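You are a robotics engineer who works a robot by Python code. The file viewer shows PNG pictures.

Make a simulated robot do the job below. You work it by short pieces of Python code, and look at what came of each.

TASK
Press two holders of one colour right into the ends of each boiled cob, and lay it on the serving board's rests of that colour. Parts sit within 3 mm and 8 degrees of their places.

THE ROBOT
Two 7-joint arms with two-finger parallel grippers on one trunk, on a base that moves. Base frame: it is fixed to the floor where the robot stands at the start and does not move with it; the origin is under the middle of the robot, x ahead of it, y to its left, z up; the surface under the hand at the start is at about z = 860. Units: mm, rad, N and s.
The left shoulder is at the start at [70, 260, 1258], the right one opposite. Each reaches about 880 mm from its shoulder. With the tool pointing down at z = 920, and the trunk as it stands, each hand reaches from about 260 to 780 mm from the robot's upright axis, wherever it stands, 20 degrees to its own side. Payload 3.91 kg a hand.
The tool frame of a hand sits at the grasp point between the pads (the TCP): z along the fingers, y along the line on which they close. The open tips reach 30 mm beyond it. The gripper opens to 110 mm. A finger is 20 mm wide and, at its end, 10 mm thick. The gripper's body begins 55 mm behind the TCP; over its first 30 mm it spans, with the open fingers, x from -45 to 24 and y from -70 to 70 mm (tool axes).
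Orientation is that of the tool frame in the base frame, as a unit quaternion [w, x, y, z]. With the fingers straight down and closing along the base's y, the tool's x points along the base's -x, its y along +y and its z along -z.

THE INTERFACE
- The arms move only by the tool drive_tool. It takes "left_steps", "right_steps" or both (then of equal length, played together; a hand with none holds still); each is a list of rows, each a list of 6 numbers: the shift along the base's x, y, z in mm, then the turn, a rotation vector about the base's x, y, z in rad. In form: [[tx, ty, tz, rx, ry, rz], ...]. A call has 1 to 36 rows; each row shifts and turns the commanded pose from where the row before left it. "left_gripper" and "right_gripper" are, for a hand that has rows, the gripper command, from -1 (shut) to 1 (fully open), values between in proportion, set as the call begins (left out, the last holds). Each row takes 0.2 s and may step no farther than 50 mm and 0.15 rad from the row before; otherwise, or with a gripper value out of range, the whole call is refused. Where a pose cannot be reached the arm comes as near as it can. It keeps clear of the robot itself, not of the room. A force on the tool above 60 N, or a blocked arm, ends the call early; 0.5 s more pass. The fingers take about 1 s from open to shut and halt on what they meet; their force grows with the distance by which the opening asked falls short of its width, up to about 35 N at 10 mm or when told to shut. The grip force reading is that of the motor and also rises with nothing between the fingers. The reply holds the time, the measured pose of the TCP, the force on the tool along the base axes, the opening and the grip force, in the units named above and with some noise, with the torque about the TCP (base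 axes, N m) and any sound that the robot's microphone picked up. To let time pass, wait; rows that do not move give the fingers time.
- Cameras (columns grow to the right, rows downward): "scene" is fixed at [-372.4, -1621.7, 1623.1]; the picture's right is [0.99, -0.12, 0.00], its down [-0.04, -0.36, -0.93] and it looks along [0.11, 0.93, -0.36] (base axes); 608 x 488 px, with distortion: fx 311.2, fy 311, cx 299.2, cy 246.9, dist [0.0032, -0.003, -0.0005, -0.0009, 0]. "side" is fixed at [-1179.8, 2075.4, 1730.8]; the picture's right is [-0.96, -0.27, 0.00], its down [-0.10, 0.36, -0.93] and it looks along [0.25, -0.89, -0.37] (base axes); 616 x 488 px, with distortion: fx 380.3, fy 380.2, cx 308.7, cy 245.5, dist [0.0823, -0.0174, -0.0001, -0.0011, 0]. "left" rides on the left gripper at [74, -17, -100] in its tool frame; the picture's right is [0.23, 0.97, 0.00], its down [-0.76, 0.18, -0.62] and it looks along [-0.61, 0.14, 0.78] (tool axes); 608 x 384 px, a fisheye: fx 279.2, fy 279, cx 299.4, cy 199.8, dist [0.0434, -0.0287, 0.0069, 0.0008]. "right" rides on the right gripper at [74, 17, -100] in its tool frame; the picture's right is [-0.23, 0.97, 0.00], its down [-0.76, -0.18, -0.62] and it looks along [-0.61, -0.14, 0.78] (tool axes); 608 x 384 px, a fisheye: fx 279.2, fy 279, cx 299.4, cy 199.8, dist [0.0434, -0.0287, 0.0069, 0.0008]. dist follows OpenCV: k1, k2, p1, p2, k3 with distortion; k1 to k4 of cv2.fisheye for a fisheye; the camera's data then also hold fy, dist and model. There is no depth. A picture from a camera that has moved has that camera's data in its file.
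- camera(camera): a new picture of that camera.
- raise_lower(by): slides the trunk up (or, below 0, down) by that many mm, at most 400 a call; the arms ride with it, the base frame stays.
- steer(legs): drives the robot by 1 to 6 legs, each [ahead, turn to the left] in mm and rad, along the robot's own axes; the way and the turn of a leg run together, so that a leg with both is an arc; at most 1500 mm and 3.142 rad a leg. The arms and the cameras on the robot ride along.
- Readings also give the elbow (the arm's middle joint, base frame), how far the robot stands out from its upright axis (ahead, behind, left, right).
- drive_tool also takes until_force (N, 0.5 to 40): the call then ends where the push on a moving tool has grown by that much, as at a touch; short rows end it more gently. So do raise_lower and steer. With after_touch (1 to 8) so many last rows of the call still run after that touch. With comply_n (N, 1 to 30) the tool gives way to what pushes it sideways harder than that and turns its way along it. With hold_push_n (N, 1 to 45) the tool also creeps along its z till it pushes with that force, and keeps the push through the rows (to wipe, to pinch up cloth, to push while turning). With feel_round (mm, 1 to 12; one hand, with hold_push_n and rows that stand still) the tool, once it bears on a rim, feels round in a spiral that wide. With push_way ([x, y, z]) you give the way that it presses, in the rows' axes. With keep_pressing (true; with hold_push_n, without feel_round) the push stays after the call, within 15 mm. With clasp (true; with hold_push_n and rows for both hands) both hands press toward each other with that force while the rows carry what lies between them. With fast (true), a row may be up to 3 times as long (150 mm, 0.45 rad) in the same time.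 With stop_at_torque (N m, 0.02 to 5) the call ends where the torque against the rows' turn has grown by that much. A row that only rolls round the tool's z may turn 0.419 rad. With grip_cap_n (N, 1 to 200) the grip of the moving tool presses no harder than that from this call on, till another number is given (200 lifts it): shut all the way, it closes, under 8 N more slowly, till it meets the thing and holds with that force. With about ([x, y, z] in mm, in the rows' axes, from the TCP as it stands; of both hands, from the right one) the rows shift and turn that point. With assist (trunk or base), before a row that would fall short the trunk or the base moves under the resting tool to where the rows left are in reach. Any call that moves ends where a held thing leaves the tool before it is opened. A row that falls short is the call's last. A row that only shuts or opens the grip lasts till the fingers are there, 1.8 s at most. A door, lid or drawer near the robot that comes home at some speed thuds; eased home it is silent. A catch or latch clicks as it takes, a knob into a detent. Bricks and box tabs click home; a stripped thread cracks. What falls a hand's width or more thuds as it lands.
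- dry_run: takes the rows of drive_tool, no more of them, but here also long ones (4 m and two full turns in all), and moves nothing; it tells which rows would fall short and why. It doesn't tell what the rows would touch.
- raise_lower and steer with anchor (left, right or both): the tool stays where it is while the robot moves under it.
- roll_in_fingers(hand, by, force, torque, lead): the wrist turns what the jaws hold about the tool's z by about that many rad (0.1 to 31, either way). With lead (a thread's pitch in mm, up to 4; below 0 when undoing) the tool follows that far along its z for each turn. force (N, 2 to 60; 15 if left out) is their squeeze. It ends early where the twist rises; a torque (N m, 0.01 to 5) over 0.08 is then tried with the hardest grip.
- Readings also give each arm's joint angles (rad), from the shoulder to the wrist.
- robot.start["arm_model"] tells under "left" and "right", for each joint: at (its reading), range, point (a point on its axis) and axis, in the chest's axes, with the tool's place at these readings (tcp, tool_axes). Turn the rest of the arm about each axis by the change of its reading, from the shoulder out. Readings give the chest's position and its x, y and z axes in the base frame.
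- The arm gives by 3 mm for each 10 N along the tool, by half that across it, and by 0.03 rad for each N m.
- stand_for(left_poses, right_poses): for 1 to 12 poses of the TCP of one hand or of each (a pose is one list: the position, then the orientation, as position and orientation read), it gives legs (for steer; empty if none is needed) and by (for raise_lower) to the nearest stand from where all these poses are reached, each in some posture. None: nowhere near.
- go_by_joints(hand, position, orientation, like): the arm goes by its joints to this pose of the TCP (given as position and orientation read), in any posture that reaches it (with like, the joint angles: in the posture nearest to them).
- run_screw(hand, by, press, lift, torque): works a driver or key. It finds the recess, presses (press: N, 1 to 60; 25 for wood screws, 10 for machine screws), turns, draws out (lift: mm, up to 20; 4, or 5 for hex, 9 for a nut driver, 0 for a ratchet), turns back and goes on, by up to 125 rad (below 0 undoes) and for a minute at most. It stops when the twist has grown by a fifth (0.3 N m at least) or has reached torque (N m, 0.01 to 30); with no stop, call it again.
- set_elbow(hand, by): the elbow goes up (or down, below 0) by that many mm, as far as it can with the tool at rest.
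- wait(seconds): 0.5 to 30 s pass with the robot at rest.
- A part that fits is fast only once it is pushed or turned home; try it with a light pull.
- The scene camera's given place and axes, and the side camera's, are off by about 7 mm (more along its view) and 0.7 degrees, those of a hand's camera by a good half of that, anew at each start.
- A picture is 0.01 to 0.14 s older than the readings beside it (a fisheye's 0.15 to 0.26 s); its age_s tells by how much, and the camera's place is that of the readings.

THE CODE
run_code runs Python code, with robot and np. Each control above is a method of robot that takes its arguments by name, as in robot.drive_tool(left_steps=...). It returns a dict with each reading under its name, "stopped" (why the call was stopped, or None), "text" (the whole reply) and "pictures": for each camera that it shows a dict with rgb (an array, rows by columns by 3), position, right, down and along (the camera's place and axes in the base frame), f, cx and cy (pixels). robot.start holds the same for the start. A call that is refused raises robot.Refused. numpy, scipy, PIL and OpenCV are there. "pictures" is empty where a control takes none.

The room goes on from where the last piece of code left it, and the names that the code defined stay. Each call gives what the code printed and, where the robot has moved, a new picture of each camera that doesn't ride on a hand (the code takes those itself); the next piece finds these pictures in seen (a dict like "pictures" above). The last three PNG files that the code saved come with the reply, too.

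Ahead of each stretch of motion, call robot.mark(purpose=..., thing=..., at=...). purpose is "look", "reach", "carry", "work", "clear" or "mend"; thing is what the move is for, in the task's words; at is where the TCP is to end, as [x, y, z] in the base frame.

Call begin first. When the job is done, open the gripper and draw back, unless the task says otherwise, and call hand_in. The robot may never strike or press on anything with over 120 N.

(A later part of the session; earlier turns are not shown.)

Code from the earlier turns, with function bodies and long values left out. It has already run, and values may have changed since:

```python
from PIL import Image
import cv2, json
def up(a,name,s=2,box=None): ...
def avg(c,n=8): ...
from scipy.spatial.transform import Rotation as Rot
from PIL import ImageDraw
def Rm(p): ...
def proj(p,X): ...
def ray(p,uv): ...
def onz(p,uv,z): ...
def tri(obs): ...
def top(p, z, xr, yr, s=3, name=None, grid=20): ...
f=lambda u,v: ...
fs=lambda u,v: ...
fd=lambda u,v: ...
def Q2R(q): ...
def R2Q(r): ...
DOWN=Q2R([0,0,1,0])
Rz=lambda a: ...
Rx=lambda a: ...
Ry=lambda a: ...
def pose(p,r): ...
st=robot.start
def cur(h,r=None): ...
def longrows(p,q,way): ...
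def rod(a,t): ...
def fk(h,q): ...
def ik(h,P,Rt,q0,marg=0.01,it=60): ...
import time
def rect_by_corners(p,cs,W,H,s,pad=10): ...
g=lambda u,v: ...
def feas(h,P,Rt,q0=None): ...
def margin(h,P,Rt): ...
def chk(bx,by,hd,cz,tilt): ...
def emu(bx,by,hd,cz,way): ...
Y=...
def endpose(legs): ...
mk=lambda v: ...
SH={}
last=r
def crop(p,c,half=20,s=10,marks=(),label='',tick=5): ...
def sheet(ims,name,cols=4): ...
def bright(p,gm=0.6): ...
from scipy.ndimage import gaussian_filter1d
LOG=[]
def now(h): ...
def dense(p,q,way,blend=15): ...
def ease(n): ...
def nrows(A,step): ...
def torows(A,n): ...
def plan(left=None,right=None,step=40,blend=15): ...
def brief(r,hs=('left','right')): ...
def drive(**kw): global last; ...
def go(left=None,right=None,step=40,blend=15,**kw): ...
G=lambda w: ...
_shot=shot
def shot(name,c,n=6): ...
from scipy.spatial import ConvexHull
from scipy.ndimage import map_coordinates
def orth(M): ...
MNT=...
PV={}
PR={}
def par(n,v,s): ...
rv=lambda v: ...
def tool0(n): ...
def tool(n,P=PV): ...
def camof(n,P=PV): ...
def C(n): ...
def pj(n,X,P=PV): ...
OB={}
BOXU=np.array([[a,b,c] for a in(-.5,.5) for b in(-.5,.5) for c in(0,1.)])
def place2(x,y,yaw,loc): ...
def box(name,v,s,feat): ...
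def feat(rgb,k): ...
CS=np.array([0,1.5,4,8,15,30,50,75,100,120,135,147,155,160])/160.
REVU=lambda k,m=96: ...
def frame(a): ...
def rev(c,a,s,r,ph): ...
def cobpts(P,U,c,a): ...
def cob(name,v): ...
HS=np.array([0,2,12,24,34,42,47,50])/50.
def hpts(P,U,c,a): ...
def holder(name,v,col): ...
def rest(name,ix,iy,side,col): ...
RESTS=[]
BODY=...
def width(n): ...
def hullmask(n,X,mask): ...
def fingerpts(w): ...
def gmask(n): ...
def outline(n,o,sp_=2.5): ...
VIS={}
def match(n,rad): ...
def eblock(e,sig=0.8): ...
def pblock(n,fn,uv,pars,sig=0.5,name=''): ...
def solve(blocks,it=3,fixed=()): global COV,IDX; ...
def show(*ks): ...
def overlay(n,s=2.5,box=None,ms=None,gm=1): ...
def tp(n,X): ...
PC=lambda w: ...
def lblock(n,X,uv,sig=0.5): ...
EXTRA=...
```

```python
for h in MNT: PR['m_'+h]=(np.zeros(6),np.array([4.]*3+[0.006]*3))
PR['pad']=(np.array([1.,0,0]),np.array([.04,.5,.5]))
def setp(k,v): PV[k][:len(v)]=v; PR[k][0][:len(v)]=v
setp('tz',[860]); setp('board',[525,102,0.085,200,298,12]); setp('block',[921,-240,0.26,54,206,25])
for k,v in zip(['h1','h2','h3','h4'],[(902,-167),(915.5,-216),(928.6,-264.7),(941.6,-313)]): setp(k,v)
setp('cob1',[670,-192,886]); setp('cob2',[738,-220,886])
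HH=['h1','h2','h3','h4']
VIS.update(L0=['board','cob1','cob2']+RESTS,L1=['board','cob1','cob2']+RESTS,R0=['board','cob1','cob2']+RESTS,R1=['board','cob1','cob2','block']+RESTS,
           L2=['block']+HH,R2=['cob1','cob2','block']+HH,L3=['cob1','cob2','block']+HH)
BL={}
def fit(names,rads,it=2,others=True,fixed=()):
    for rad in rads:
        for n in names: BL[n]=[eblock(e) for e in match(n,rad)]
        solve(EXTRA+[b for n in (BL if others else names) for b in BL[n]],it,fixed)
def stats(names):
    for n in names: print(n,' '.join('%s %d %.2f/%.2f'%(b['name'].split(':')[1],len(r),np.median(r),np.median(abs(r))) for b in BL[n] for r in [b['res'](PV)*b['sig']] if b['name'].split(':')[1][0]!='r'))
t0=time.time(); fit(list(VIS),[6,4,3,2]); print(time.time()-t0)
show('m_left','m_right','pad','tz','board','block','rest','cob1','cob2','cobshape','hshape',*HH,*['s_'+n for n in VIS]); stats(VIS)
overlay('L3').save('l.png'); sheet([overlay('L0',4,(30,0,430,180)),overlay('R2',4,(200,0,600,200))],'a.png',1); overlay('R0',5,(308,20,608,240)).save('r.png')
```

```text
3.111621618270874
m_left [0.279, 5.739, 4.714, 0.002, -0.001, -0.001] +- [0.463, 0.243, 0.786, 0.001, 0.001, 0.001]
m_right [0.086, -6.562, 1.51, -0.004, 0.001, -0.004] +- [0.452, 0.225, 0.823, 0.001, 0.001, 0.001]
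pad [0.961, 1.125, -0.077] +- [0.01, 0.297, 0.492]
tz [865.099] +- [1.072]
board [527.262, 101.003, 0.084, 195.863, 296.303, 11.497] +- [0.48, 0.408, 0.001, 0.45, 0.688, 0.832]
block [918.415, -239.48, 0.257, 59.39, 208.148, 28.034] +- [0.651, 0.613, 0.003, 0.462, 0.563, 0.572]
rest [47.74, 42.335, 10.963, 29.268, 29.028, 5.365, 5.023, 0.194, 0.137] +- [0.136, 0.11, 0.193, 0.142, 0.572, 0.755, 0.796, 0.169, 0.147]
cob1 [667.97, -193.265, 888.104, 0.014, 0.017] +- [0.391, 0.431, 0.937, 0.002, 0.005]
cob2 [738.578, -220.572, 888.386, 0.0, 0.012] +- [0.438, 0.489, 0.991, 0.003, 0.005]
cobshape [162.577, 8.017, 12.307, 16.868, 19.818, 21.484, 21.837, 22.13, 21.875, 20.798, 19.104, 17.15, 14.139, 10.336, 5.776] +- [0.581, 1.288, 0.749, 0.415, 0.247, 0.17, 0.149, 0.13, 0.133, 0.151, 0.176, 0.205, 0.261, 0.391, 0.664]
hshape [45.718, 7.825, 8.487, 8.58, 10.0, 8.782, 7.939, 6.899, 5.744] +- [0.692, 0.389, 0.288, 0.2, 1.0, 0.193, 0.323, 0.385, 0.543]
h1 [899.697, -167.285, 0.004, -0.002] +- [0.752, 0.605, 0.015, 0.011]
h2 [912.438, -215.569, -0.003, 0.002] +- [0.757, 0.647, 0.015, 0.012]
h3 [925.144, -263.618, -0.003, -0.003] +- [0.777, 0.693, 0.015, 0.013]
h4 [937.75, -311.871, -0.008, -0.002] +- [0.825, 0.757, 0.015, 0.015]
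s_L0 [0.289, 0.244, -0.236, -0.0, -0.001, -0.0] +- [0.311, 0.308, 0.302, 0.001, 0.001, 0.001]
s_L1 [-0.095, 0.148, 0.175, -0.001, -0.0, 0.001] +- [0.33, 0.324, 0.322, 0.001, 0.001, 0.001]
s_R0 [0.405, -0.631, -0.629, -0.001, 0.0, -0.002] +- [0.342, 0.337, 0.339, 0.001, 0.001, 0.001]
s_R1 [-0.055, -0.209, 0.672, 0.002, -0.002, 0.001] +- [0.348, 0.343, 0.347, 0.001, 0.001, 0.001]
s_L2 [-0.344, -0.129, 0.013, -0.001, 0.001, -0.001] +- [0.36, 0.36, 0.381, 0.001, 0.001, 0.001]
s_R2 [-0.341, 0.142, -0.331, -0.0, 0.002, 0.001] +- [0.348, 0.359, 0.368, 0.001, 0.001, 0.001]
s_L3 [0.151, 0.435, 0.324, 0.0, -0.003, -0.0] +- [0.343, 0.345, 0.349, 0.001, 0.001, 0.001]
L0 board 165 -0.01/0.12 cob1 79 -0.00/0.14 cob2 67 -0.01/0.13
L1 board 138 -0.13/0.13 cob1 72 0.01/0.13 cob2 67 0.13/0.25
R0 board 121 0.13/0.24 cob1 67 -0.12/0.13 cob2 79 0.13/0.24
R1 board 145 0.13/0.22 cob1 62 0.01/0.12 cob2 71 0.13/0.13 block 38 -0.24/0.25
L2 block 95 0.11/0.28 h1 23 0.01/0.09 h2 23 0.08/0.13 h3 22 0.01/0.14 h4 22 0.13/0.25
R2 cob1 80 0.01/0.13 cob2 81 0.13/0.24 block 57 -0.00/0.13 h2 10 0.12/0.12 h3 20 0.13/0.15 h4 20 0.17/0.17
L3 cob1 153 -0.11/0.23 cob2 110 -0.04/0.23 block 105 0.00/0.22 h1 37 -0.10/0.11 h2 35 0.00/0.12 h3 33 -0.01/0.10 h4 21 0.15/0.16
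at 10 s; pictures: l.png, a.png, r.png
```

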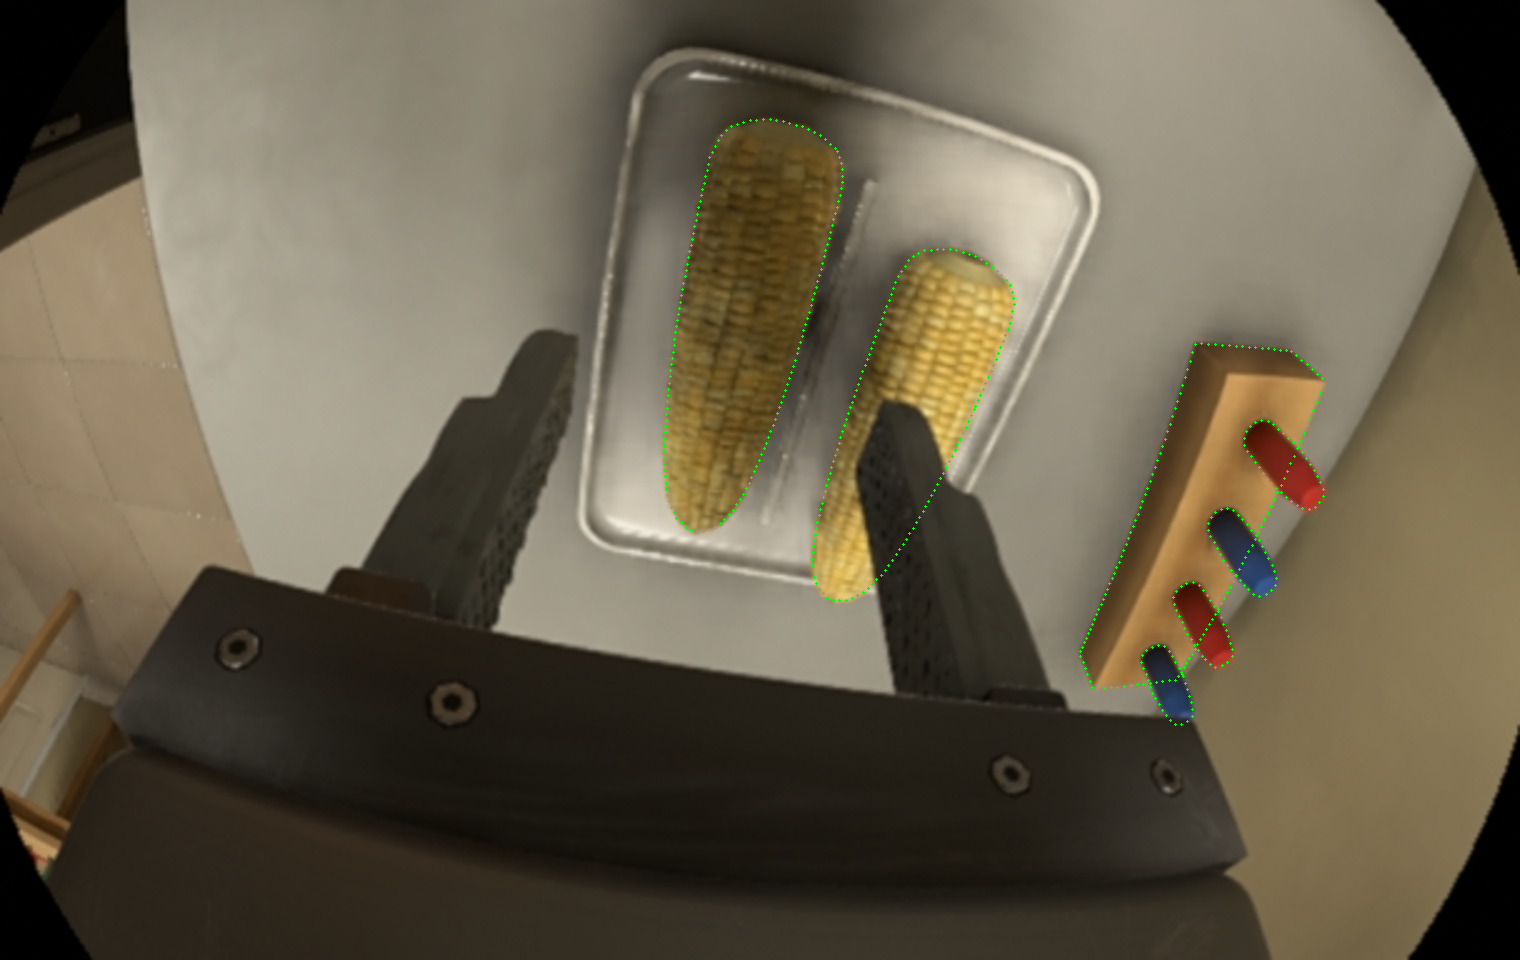

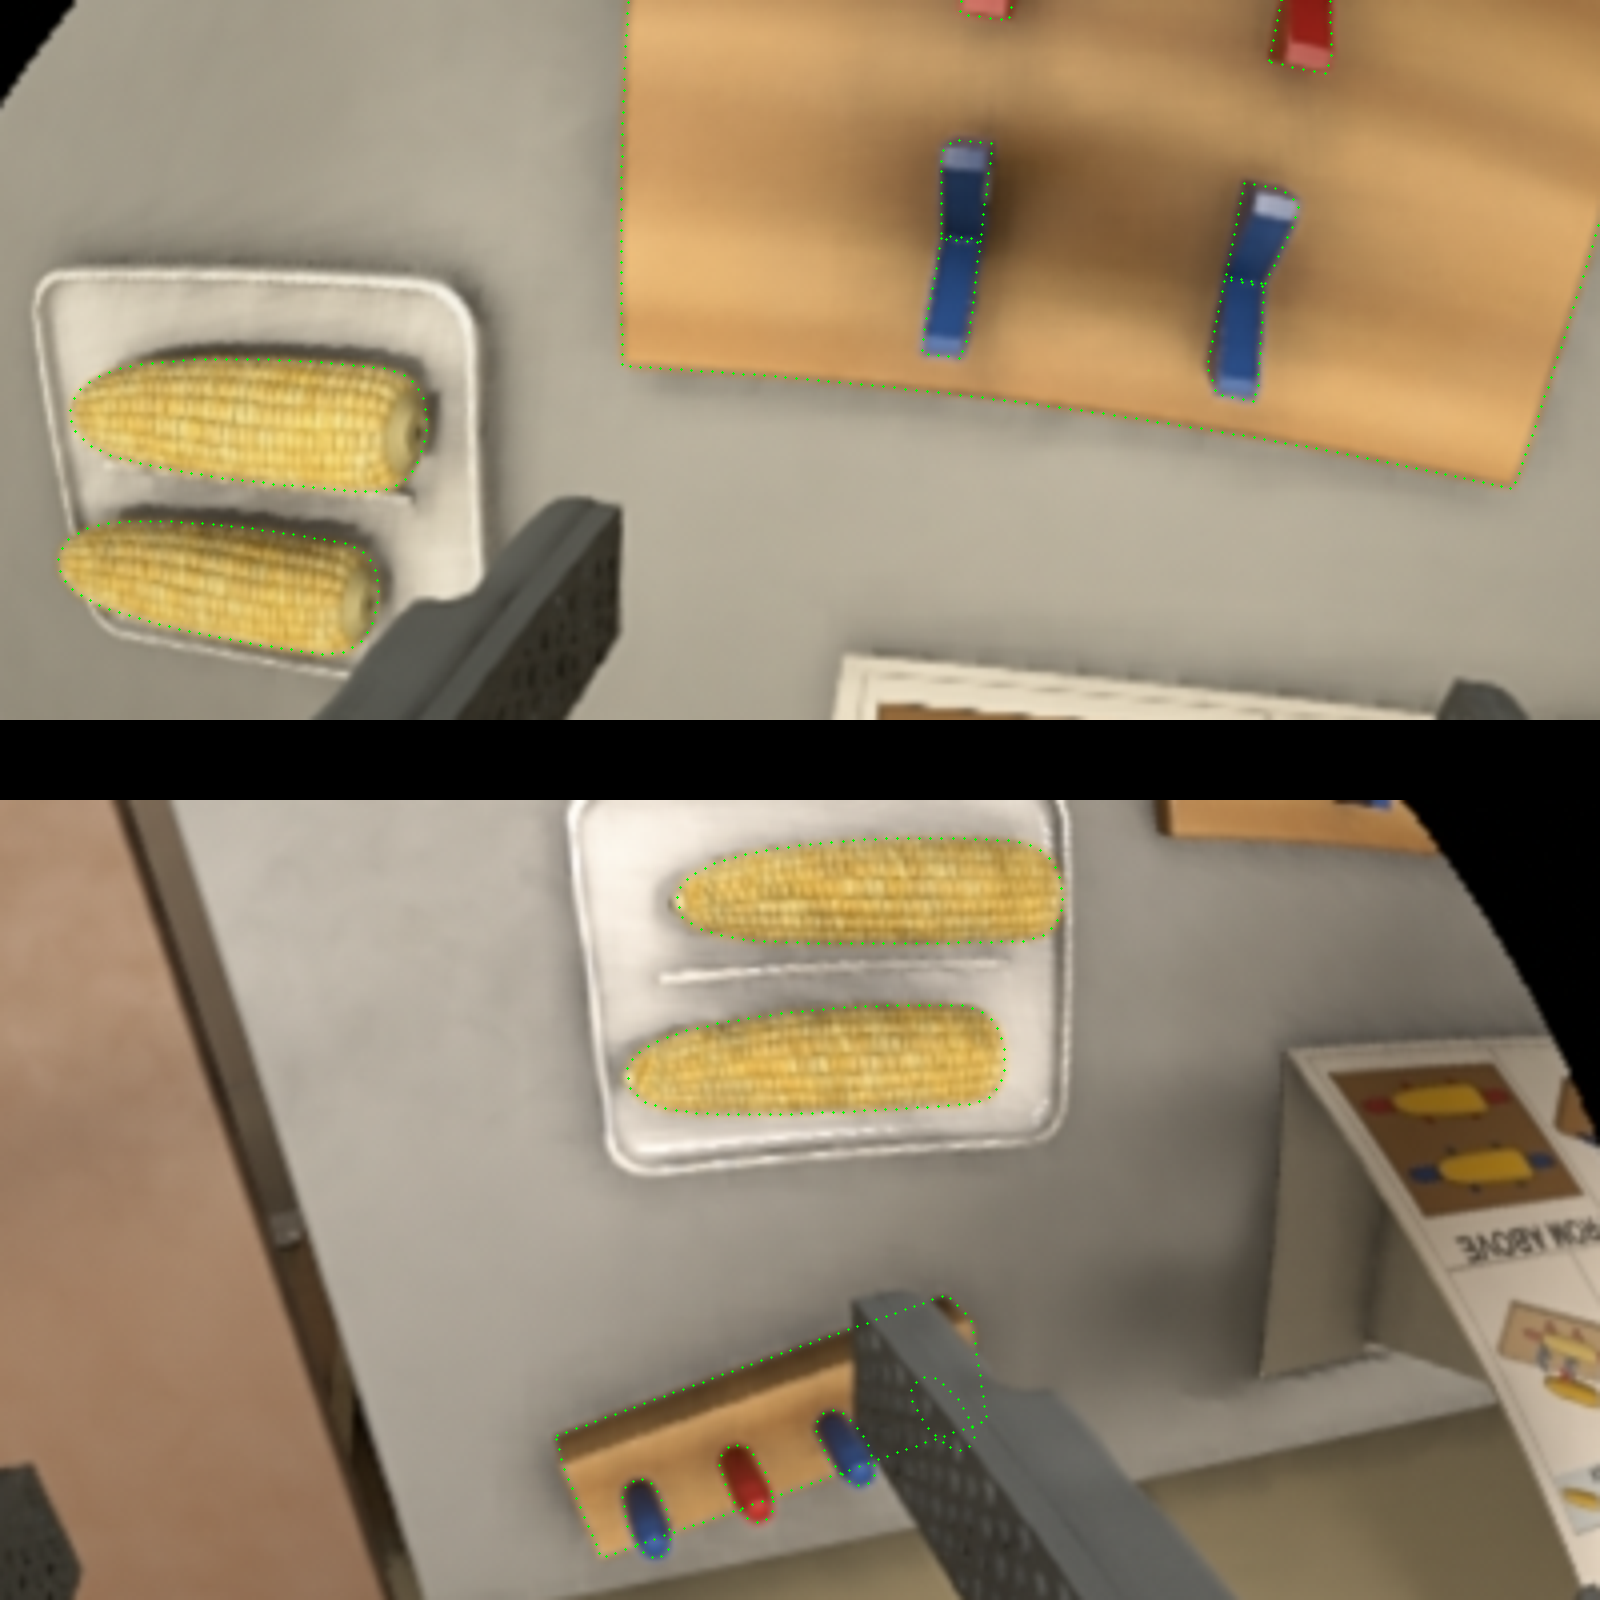

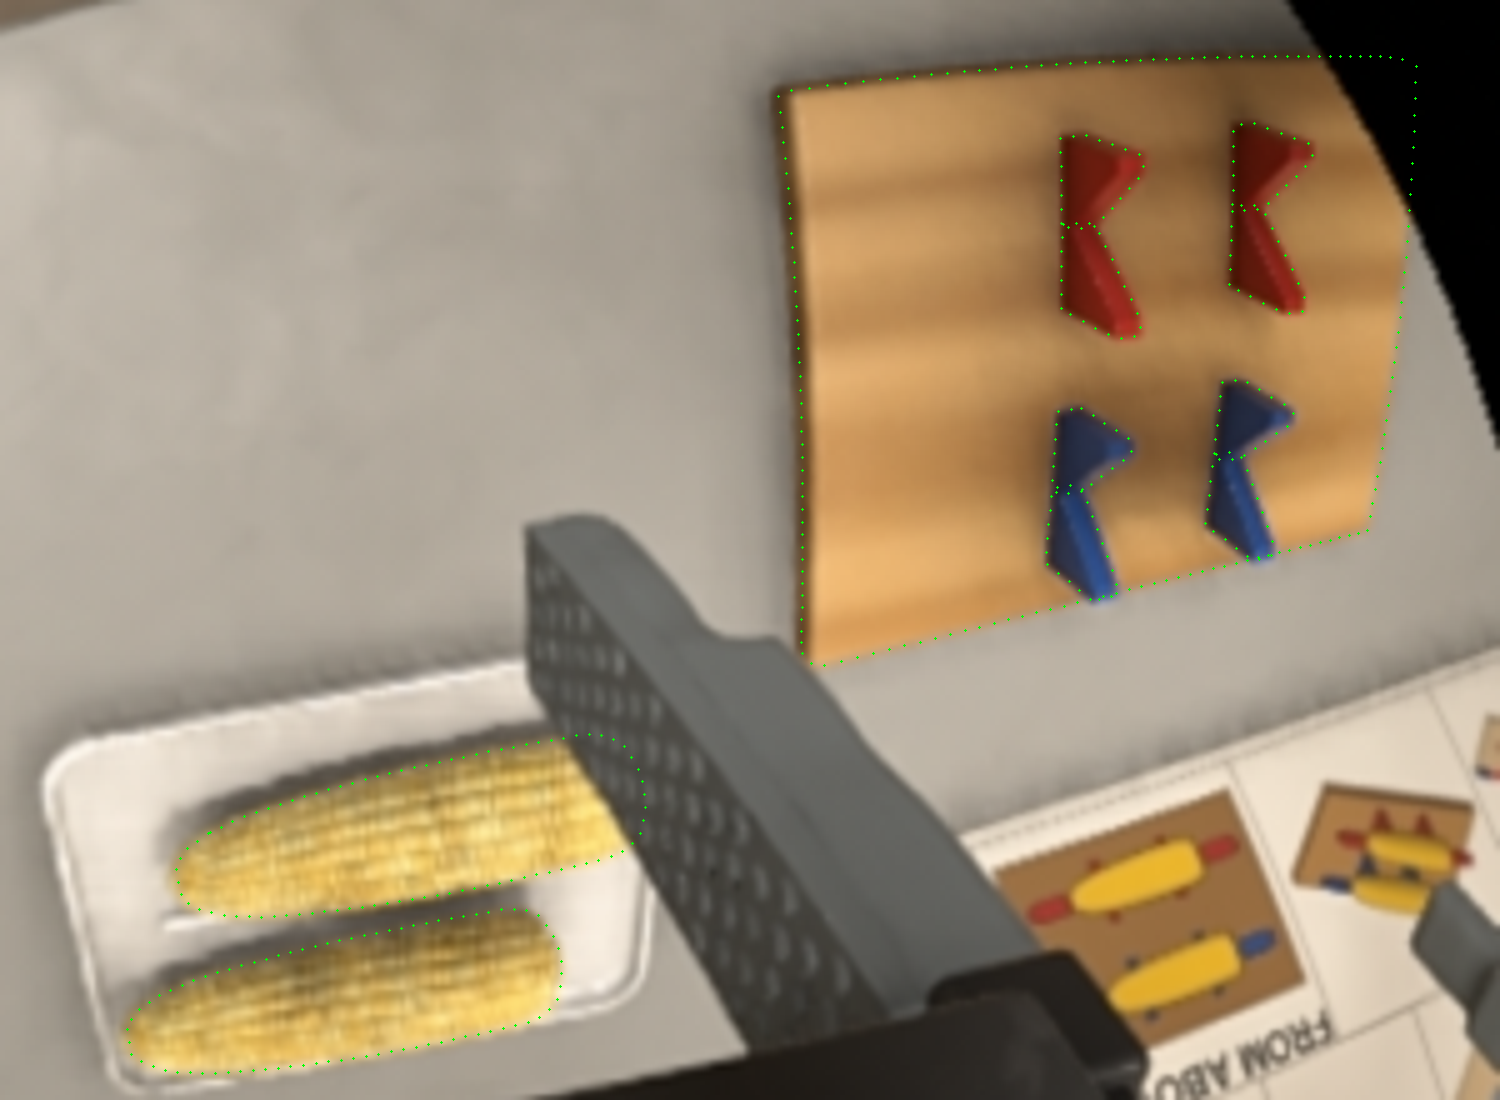

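```python
uv=pj('L3',tp('L3',PC(61.8))(PV)); print(uv)
sheet([crop(bright(SH['L3']),(225,150),25,14,uv),crop(bright(SH['L3']),(352,175),25,14,uv)],'l.png')
p,q=now('left')
for stn in ([660,-60,1020],[640,-20,1020],[680,-100,1000],[620,-60,1040]):
    way=[([668,-180,900],Y(-90)),([668,-180,960],Y(-90)),(stn,Y(-180)),(stn,Y(-270)),(stn,Y(-290)),(stn,Y(-180)),(stn,Y(-90)),([480,97,975],Y(-85)),([480,97,922],Y(-85))]
    print(stn,robot.dry_run(left_steps=longrows(p,q,way))['text'])
p,q=now('right')
for k in HH:
    h=PV[k][:2]
    way=[([h[0]-30,h[1]-10,1010],Y(14)),([*h,980],Y(14)),([*h,932],Y(14)),([*h,985],Y(14)),([660,-430,1015],Rx(90)*DOWN)]
    print(k,robot.dry_run(right_steps=longrows(p,q,way))['text'])
print(tool0('L3')[0],tool0('R3')[0])
```

```text
[[230.44 134.1 ]
 [227.07 165.9 ]
 [352.77 159.19]
 [341.4  187.93]]
[660, -60, 1020] left hand would fall short: row 8, 9 (row 8: joint 3, 4 at its end (1 is at the shoulder); short by 45.0 mm and 0.017 rad; another posture of the arm reaches the last pose; with assist the robot looks for a place from which the rows are in reach)
[640, -20, 1020] left hand would fall short: row 8, 9 (row 8: joint 3, 4 at its end (1 is at the shoulder); short by 45.0 mm and 0.017 rad; another posture of the arm reaches the last pose; with assist the robot looks for a place from which the rows are in reach)
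[680, -100, 1000] left hand would fall short: row 8, 9 (row 8: joint 4 at its end (1 is at the shoulder); short by 42.0 mm and 0.017 rad; another posture of the arm reaches the last pose; with assist the robot looks for a place from which the rows are in reach)
[620, -60, 1040] left hand would fall short: row 8, 9 (row 8: joint 3, 4 at its end (1 is at the shoulder); short by 55.0 mm and 0.017 rad; another posture of the arm reaches the last pose; with assist the robot looks for a place from which the rows are in reach)
h1 right hand would fall short: row 3 (row 3: the arm would meet the other arm; short by 12.0 mm and 0.0 rad; another posture of the arm reaches the last pose; with assist the robot looks for a place from which the rows are in reach)
h2 every row is in reach
h3 every row is in reach
h4 every row is in reach
[ 659.83 -157.98 1018.06] [ 707.05 -386.09 1243.89]
at 10 s; pictures: scene, side, l.png
```

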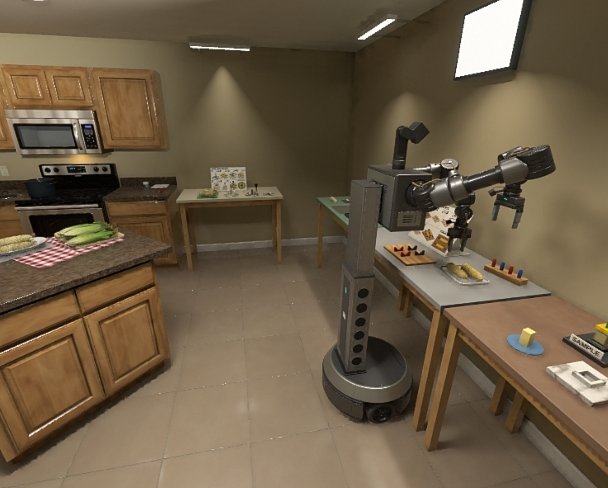

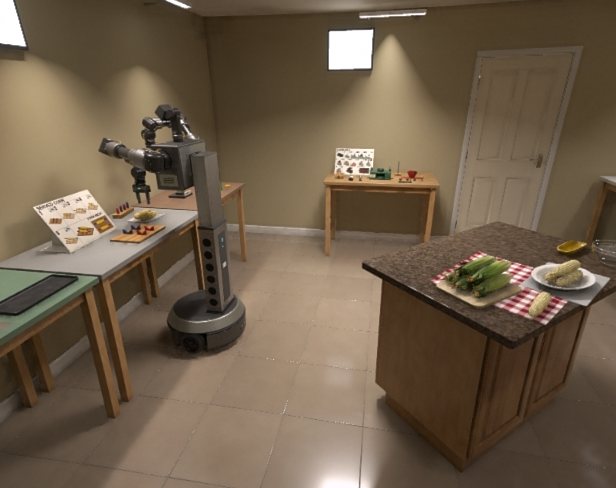

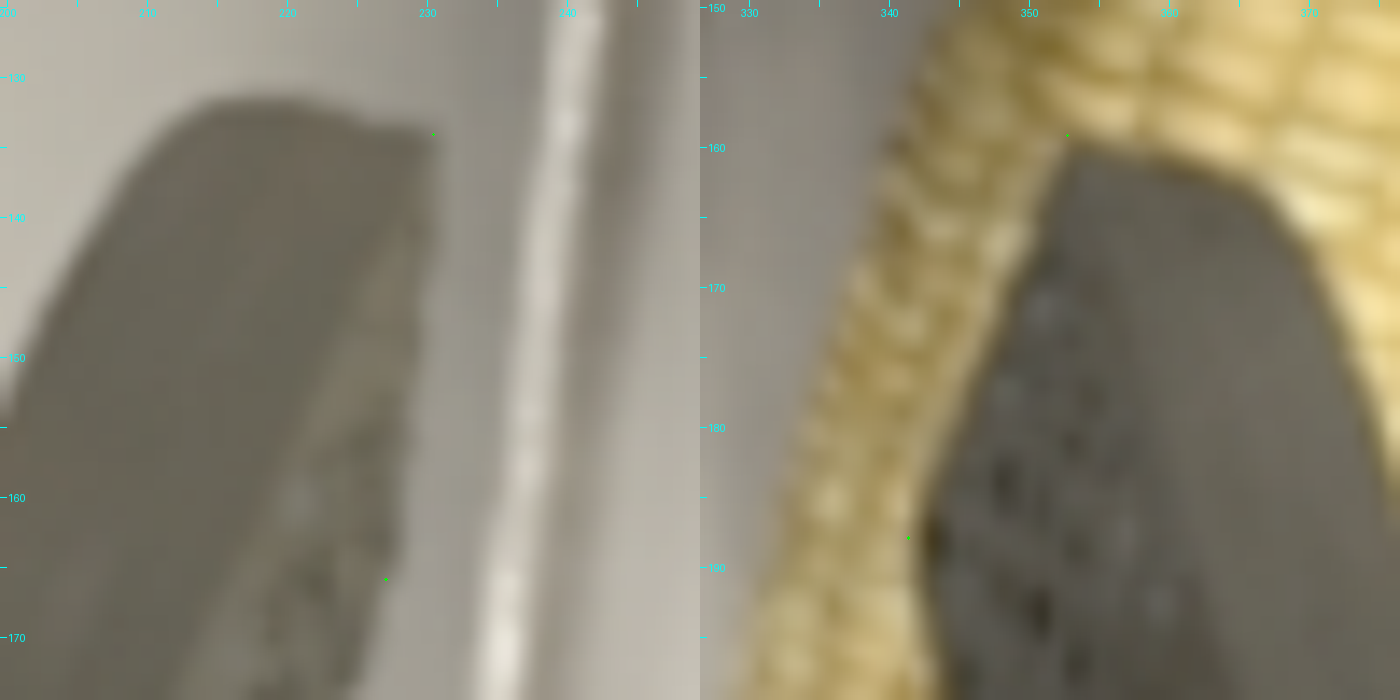

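```python
EXTRA.append(pblock('L3',tp('L3',PC(61.8)),[(230.4,133.9),(227.3,165.6),(353.0,159.3),(341.7,187.9)],['pad'],name='pad'))
print(tri([(C(n),f(u,v)) for n,u,v in [('L3',871,182),('R2',1128,102),('L0',328,310)]]))
print(tri([(C(n),f(u,v)) for n,u,v in [('L3',766,521),('R2',913,111),('L0',143,290),('R0',853,513)]]))
for z in (868,874,880):
    print(z,'rim far',onz(C('L3'),f(1040,330),z),onz(C('R2'),f(1020,222),z),onz(C('L1'),f(300,355),z),onz(C('R1'),f(950,510),z),' near',onz(C('L3'),f(604,300),z),onz(C('R0'),f(920,396),z))
p,q=now('left'); stn=[660,-60,1020]
for tl in (8,12,16,20):
    Qp=Rz(4.8)*Ry(tl)*Y(-90)
    way=[([668,-180,900],Y(-90)),([668,-180,960],Y(-90)),(stn,Y(-180)),(stn,Y(-270)),(stn,Y(-180)),(stn,Y(-90)),([520,80,980],Qp),([483,97,950],Qp),([483,97,925],Qp),([500,97,975],Qp)]
    print(tl,robot.dry_run(left_steps=longrows(p,q,way))['text'][:150])
```

```text
(array([ 700.27, -126.3 ,  871.39]), [array([-0.7,  0.4]), array([-0.1, -0.2]), array([0.3, 0.6])])
(array([ 701.38, -281.62,  871.57]), [array([-0.1, -0. ]), array([0.3, 0.2]), array([-0.1,  0.1]), array([-0.2, -0.3])])
868 rim far [ 785.72 -163.04  868.  ] [ 786.81 -209.26  868.  ] [ 788.51 -210.67  868.  ] [ 795.   -191.92  868.  ]  near [ 616.68 -192.33  868.  ] [ 617.25 -224.23  868.  ]
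874 rim far [ 782.38 -161.09  874.  ] [ 784.86 -211.4   874.  ] [ 784.7 -206.6  874. ] [ 789.69 -193.07  874.  ]  near [ 617.46 -189.67  874.  ] [ 613.52 -225.14  874.  ]
880 rim far [ 779.04 -159.15  880.  ] [ 782.9  -213.55  880.  ] [ 780.89 -202.53  880.  ] [ 784.38 -194.22  880.  ]  near [ 618.24 -187.01  880.  ] [ 609.79 -226.04  880.  ]
8 every row is in reach
12 every row is in reach
16 every row is in reach
20 every row is in reach
at 10 s; pictures: scene, side
```

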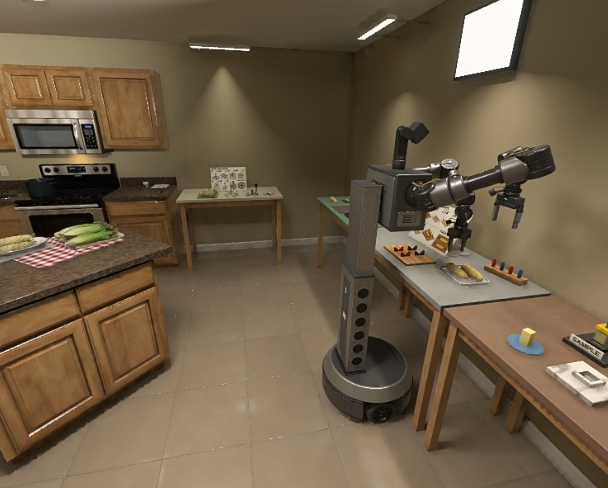

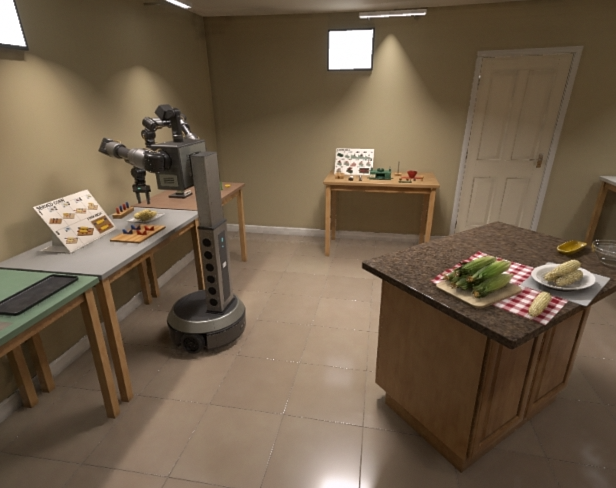

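```python
def now(h):
    p=robot.camera(camera=h)['pictures'][h]; t,M=MNT[h]; T=Rm(p).T@M; return p['position']-T@t,Rot.from_matrix(T)
def err(h,P,Q):
    p,q=now(h); print(' ',h,'now',p,'err',p-np.array(P),'deg',np.degrees((q*Q.inv()).as_rotvec()))
fit(['L3'],[2]); c=PV['cob1']; print(c)
ax=np.array([c[3],-1,c[4]]); ax/=np.linalg.norm(ax)
gp=c[:3]-15*ax; Qg=Y(-90+np.degrees(c[3])); print(gp,now('left')[0])
robot.mark(purpose='reach',thing='boiled cob (near one)',at=[float(gp[0]),float(gp[1]),904.5])
T1=[gp[0],gp[1],948]
go(left=[(T1,Qg)],left_gripper=G(56),step=30); err('left',T1,Qg)
shot('L4','left'); err('left',T1,Qg); VIS['L4']=['cob1','cob2','block']+HH; fit(['L4'],[4,2]); stats(['L4'])
show('m_left','m_right','pad','tz','cob1','cob2','cobshape','s_L4','s_L3'); overlay('L4').save('l.png')
```

```text
[ 667.93 -193.27  888.34    0.01    0.02]
[ 667.71 -178.28  888.09] [ 659.83 -157.98 1018.06]
t 11.2 stopped None chest z 1342.2 {"left joints allow a turn about the tool's z of": [4.887, -1.396]}
  left [669.6, -175.2, 949.8] [0.0, 0.703, 0.711, 0.001] F [-1.0, 0.1, 0.3] T [0.02, -0.03, 0.03] w 55.8 g 0.2 q [ 1.58 -0.29 -2.08  1.47 -1.06  0.05  1.73]
  right [707.7, -385.8, 1243.8] [0.0, -0.029, 1.0, 0.0] F [-0.7, 1.0, 0.4] T [-0.02, 0.02, -0.01] w 110.4 g 0.1 q [ 2.2   0.75 -1.88  2.09 -1.46  0.46  2.87]
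  left now [ 668.83 -175.44  950.89] err [1.12 2.84 2.89] deg [ 0.05 -0.18 -0.28]
  left now [ 668.83 -175.44  950.89] err [1.12 2.84 2.89] deg [ 0.05 -0.18 -0.28]
L4 cob1 205 -0.17/0.34 cob2 105 -0.08/0.27 block 99 -0.08/0.13 h1 45 -0.10/0.13 h2 42 -0.00/0.10 h3 39 0.01/0.12 h4 14 0.00/0.07
m_left [0.268, 5.57, 4.645, 0.002, -0.001, -0.002] +- [0.338, 0.219, 0.686, 0.001, 0.001, 0.001]
m_right [0.103, -6.593, 1.396, -0.004, 0.001, -0.004] +- [0.335, 0.209, 0.692, 0.001, 0.001, 0.001]
pad [0.96, 1.161, -0.076] +- [0.008, 0.199, 0.491]
tz [864.202] +- [0.922]
cob1 [667.842, -192.865, 888.316, 0.014, 0.013] +- [0.289, 0.382, 0.797, 0.002, 0.004]
cob2 [738.476, -220.251, 888.333, -0.001, 0.014] +- [0.343, 0.441, 0.841, 0.003, 0.004]
cobshape [162.994, 7.694, 11.52, 16.427, 19.866, 21.544, 21.969, 22.242, 21.891, 20.884, 19.119, 17.16, 14.155, 10.144, 5.702] +- [0.524, 0.701, 0.641, 0.288, 0.165, 0.118, 0.098, 0.097, 0.1, 0.113, 0.134, 0.162, 0.216, 0.36, 0.598]
s_L4 [0.075, -0.391, -0.08, -0.0, -0.001, 0.001] +- [0.262, 0.274, 0.288, 0.001, 0.001, 0.001]
s_L3 [0.064, 0.742, 0.331, 0.001, -0.002, -0.001] +- [0.268, 0.279, 0.296, 0.001, 0.001, 0.001]
at 11 s; pictures: scene, side, l.png
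```

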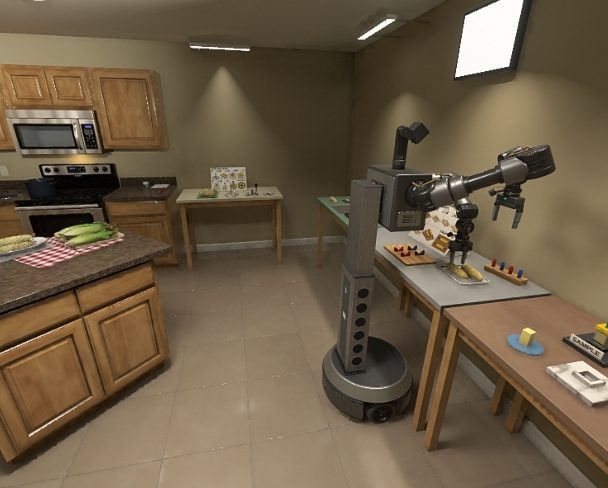

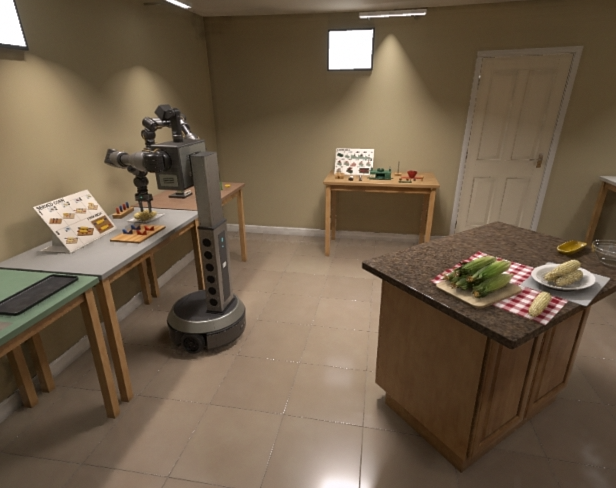

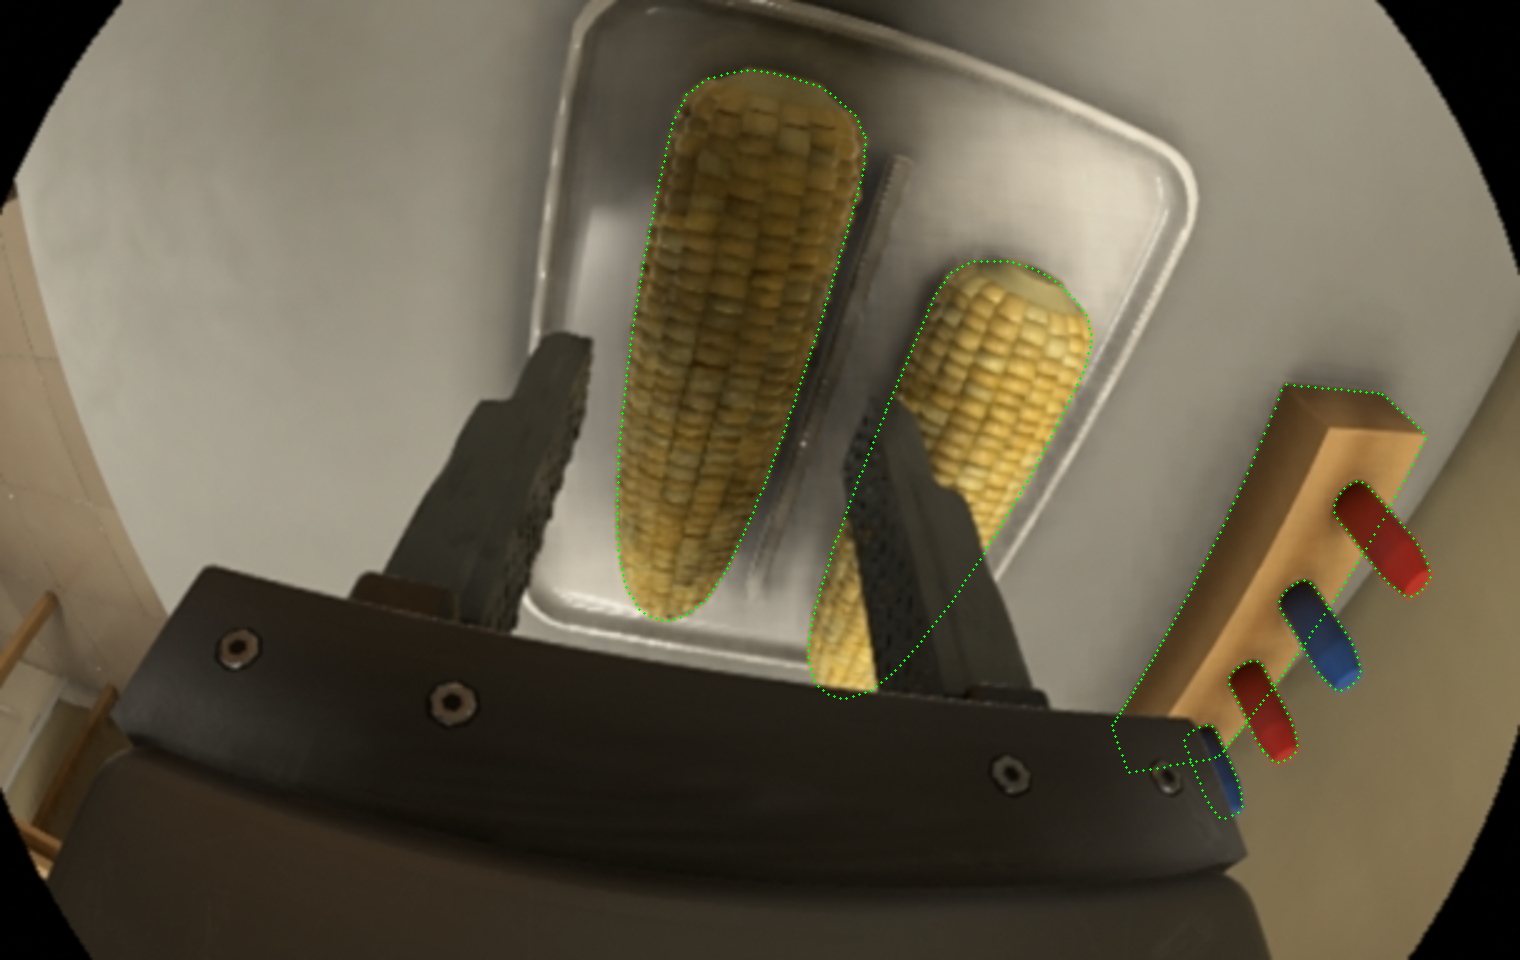

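```python
CMD={'left':(np.array([669.5,-175.3,950.2]),now('left')[1]),'right':(np.array([707.5,-385.9,1243.8]),now('right')[1])}
def plan(left=None,right=None,step=40,blend=15):
    As={h:dense(*CMD[h],w,blend) for h,w in [('left',left),('right',right)] if w}
    n=max(nrows(A,step) for A in As.values())
    return {h+'_steps':torows(A,n) for h,A in As.items()}
def drive(**kw):
    global last
    r=robot.drive_tool(**kw); last=r; LOG.append({k:v for k,v in r.items() if k!='pictures'}); brief(r)
    for h in CMD:
        if h+'_steps' in kw:
            p,q=CMD[h]
            for row in kw[h+'_steps']: p=p+np.array(row[:3]); q=Rot.from_rotvec(row[3:])*q
            CMD[h]=(p,q)
            if r['stopped'] or 'hold_push_n' in kw or 'comply_n' in kw: CMD[h]=now(h); print('  rebased',h,CMD[h][0],'rows would give',p)
    return r
Z=[0.]*6
T1=[667.7,-177.5,904.5]
r=go(left=[(T1,Qg)],step=15,until_force=6); err('left',T1,Qg)
shot('L5','left'); VIS['L5']=['cob1','cob2','block']+HH; fit(['L5'],[4,2]); stats(['L5']); show('cob1','s_L5','m_left')
if not r['stopped']:
    drive(left_steps=[Z],left_gripper=-1); err('left',T1,Qg)
shot('L6','left'); sheet([overlay('L5',2),Image.fromarray(SH['L6']['rgb']).resize((1216,768),Image.BICUBIC)],'l.png',1)
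```

```text
t 13.5 stopped None chest z 1340.9 {"left joints allow a turn about the tool's z of": [4.712, -1.571]}
  left [669.5, -178.9, 904.1] [0.001, 0.699, 0.715, 0.001] F [0.4, -1.3, 0.0] T [0.03, -0.02, 0.0] w 55.8 g 0.1 q [ 1.42 -0.29 -2.05  1.35 -1.12 -0.05  1.62]
  right [707.6, -385.9, 1243.7] [0.0, -0.029, 1.0, 0.0] F [-0.2, -0.7, -0.2] T [0.02, 0.02, 0.02] w 110.4 g 0.0 q [ 2.21  0.75 -1.88  2.09 -1.47  0.46  2.87]
  left now [ 669.59 -179.92  904.97] err [ 1.89 -2.42  0.47] deg [-0.11 -0.08  0.36]
L5 cob1 174 -0.03/0.34 cob2 81 -0.09/0.36 block 92 -0.02/0.14 h1 47 -0.11/0.14 h2 45 0.00/0.12 h3 41 -0.01/0.11 h4 17 -0.10/0.11
cob1 [668.146, -192.824, 888.466, 0.015, 0.009] +- [0.243, 0.358, 0.759, 0.002, 0.004]
s_L5 [-0.992, -0.038, -0.455, 0.001, -0.001, -0.001] +- [0.224, 0.233, 0.258, 0.001, 0.001, 0.001]
m_left [0.079, 5.455, 4.861, 0.001, -0.001, -0.003] +- [0.316, 0.213, 0.676, 0.001, 0.001, 0.001]
t 14.6 stopped None chest z 1341.0 {'left_mean force': [-0.32, 0.2, 0.39], 'right_mean force': [0.39, -0.01, 0.09], "left joints allow a turn about the tool's z of": [4.712, -1.571]}
  left [669.0, -179.0, 903.9] [0.001, 0.699, 0.715, 0.001] F [-0.7, 0.8, 0.3] T [0.05, -0.01, 0.0] w 42.0 g 34.6 q [ 1.42 -0.29 -2.05  1.34 -1.12 -0.05  1.62]
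  right [707.4, -385.7, 1243.8] [0.0, -0.029, 1.0, 0.0] F [-0.7, -0.3, 0.7] T [-0.03, -0.03, 0.0] w 110.4 g 0.0 q [ 2.21  0.75 -1.88  2.09 -1.46  0.46  2.87]
  left now [ 669.05 -180.03  904.8 ] err [ 1.35 -2.53  0.3 ] deg [-0.06 -0.06  0.36]
at 15 s; pictures: scene, side, l.png
```

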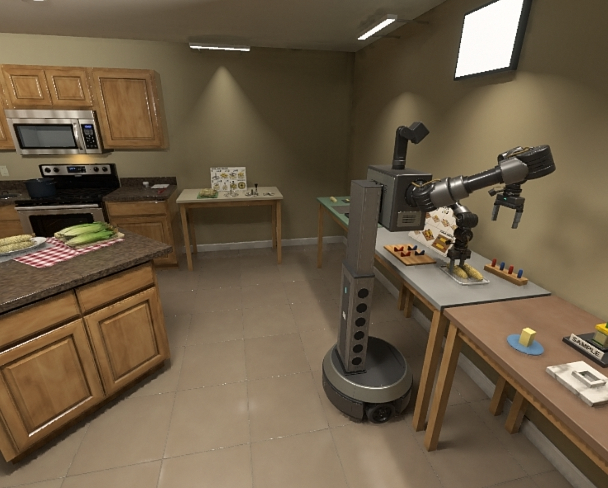

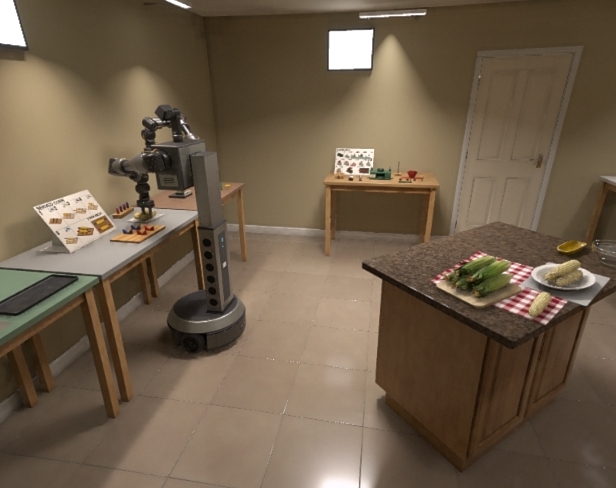

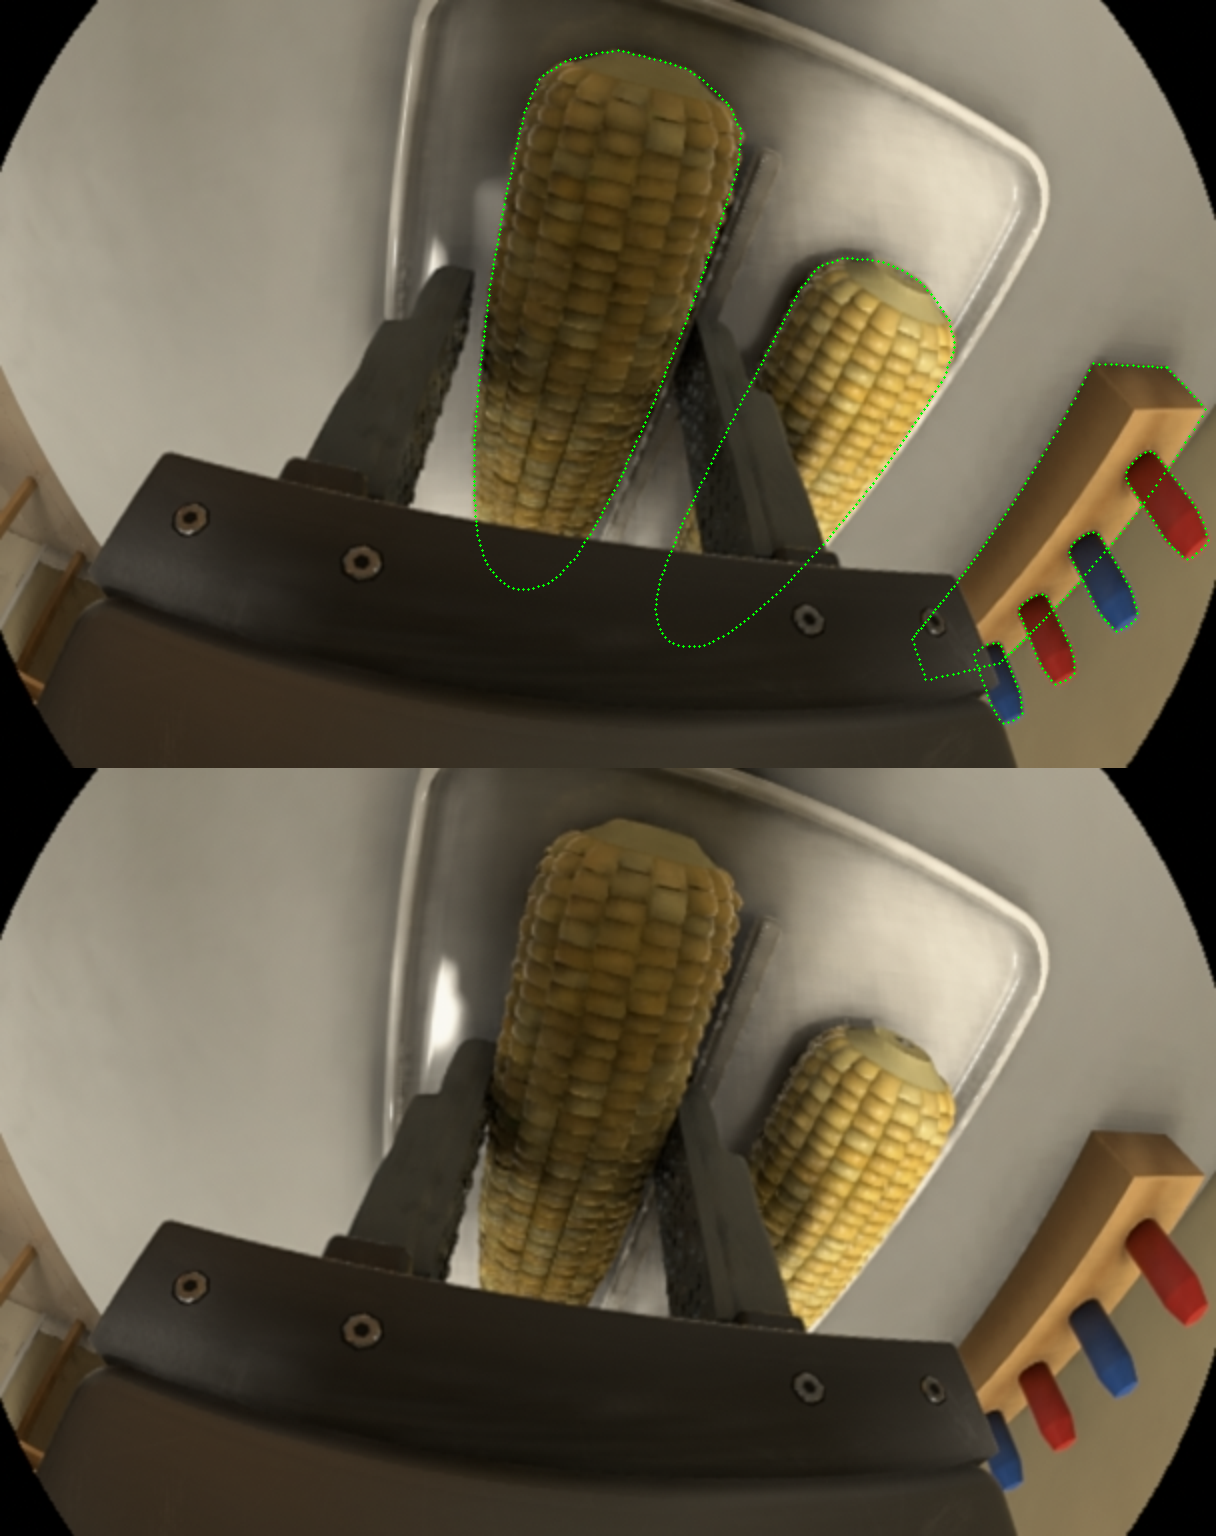

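```python
STN=np.array([660.,-40,1030])
h=PV['h1'][:2].copy(); print(h,PV['tz'][0]+PV['block'][5],PV['hshape'])
robot.mark(purpose='carry',thing='boiled cob (near one)',at=STN.tolist())
TR=[h[0]-4,h[1],990]
go(left=[([668,-177,975],Qg),([664,-110,1010],Y(-180)),(STN,Y(-270))],right=[([850,-250,1090],Y(0)),(TR,Y(0))],right_gripper=G(36),step=42)
err('left',STN,Y(-270)); err('right',TR,Y(0))
shot('L7','left'); shot('R7','right'); VIS['R7']=['block']+HH; fit(['R7'],[5,3,2]); stats(['R7']); show('m_right','s_R7','tz','block','hshape',*HH)
overlay('R7').save('r.png'); up(SH['L7']['rgb'],'l.png',2.5)
```

```text
[ 900.17 -166.83] 892.7679688281653 [45.72  7.89  8.67  8.36  8.88  8.96  8.03  6.75  5.74]
t 20.2 stopped None chest z 1341.4 {"left joints allow a turn about the tool's z of": [1.745, -4.363], "right joints allow a turn about the tool's z of": [1.047, -5.934]}
  left [660.1, -41.1, 1029.6] [0.0, 0.71, -0.704, -0.001] F [0.0, -0.3, -1.8] T [-0.06, 0.0, 0.0] w 42.0 g 34.2 q [ 1.91 -0.01 -2.23  1.98 -0.84  0.08 -1.29]
  right [896.3, -165.7, 990.8] [-0.003, -0.001, 1.0, 0.001] F [0.2, 0.1, 0.1] T [0.04, -0.02, -0.03] w 36.0 g 0.1 q [ 1.57 -0.11 -2.18  0.73 -1.13  0.45  2.56]
  left now [ 659.91  -42.08 1030.22] err [-0.09 -2.08  0.22] deg [0.07 0.11 0.31]
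  right now [ 897.61 -166.24  990.26] err [1.44 0.59 0.26] deg [0.08 0.16 0.32]
R7 block 173 -0.01/0.12 h1 48 -0.02/0.29 h2 24 -0.09/0.21 h3 49 -0.01/0.11 h4 45 0.01/0.13
m_right [0.266, -6.539, 1.165, -0.003, 0.0, -0.004] +- [0.292, 0.18, 0.659, 0.001, 0.001, 0.001]
s_R7 [-0.678, -0.328, 0.183, -0.001, 0.0, -0.001] +- [0.295, 0.299, 0.309, 0.001, 0.001, 0.001]
tz [862.482] +- [0.771]
block [920.616, -238.713, 0.259, 58.99, 208.26, 29.548] +- [0.413, 0.412, 0.001, 0.197, 0.419, 0.214]
hshape [45.792, 7.974, 8.667, 8.353, 8.872, 9.028, 7.984, 6.776, 5.881] +- [0.266, 0.222, 0.105, 0.309, 0.094, 0.107, 0.125, 0.162, 0.249]
h1 [901.185, -166.597, 0.014, -0.004] +- [0.44, 0.351, 0.009, 0.005]
h2 [914.201, -214.876, -0.002, 0.0] +- [0.472, 0.397, 0.012, 0.007]
h3 [926.942, -263.003, 0.003, -0.003] +- [0.483, 0.443, 0.01, 0.008]
h4 [939.774, -311.476, -0.006, 0.008] +- [0.524, 0.525, 0.01, 0.011]
at 20 s; pictures: scene, side, r.png, l.png
```

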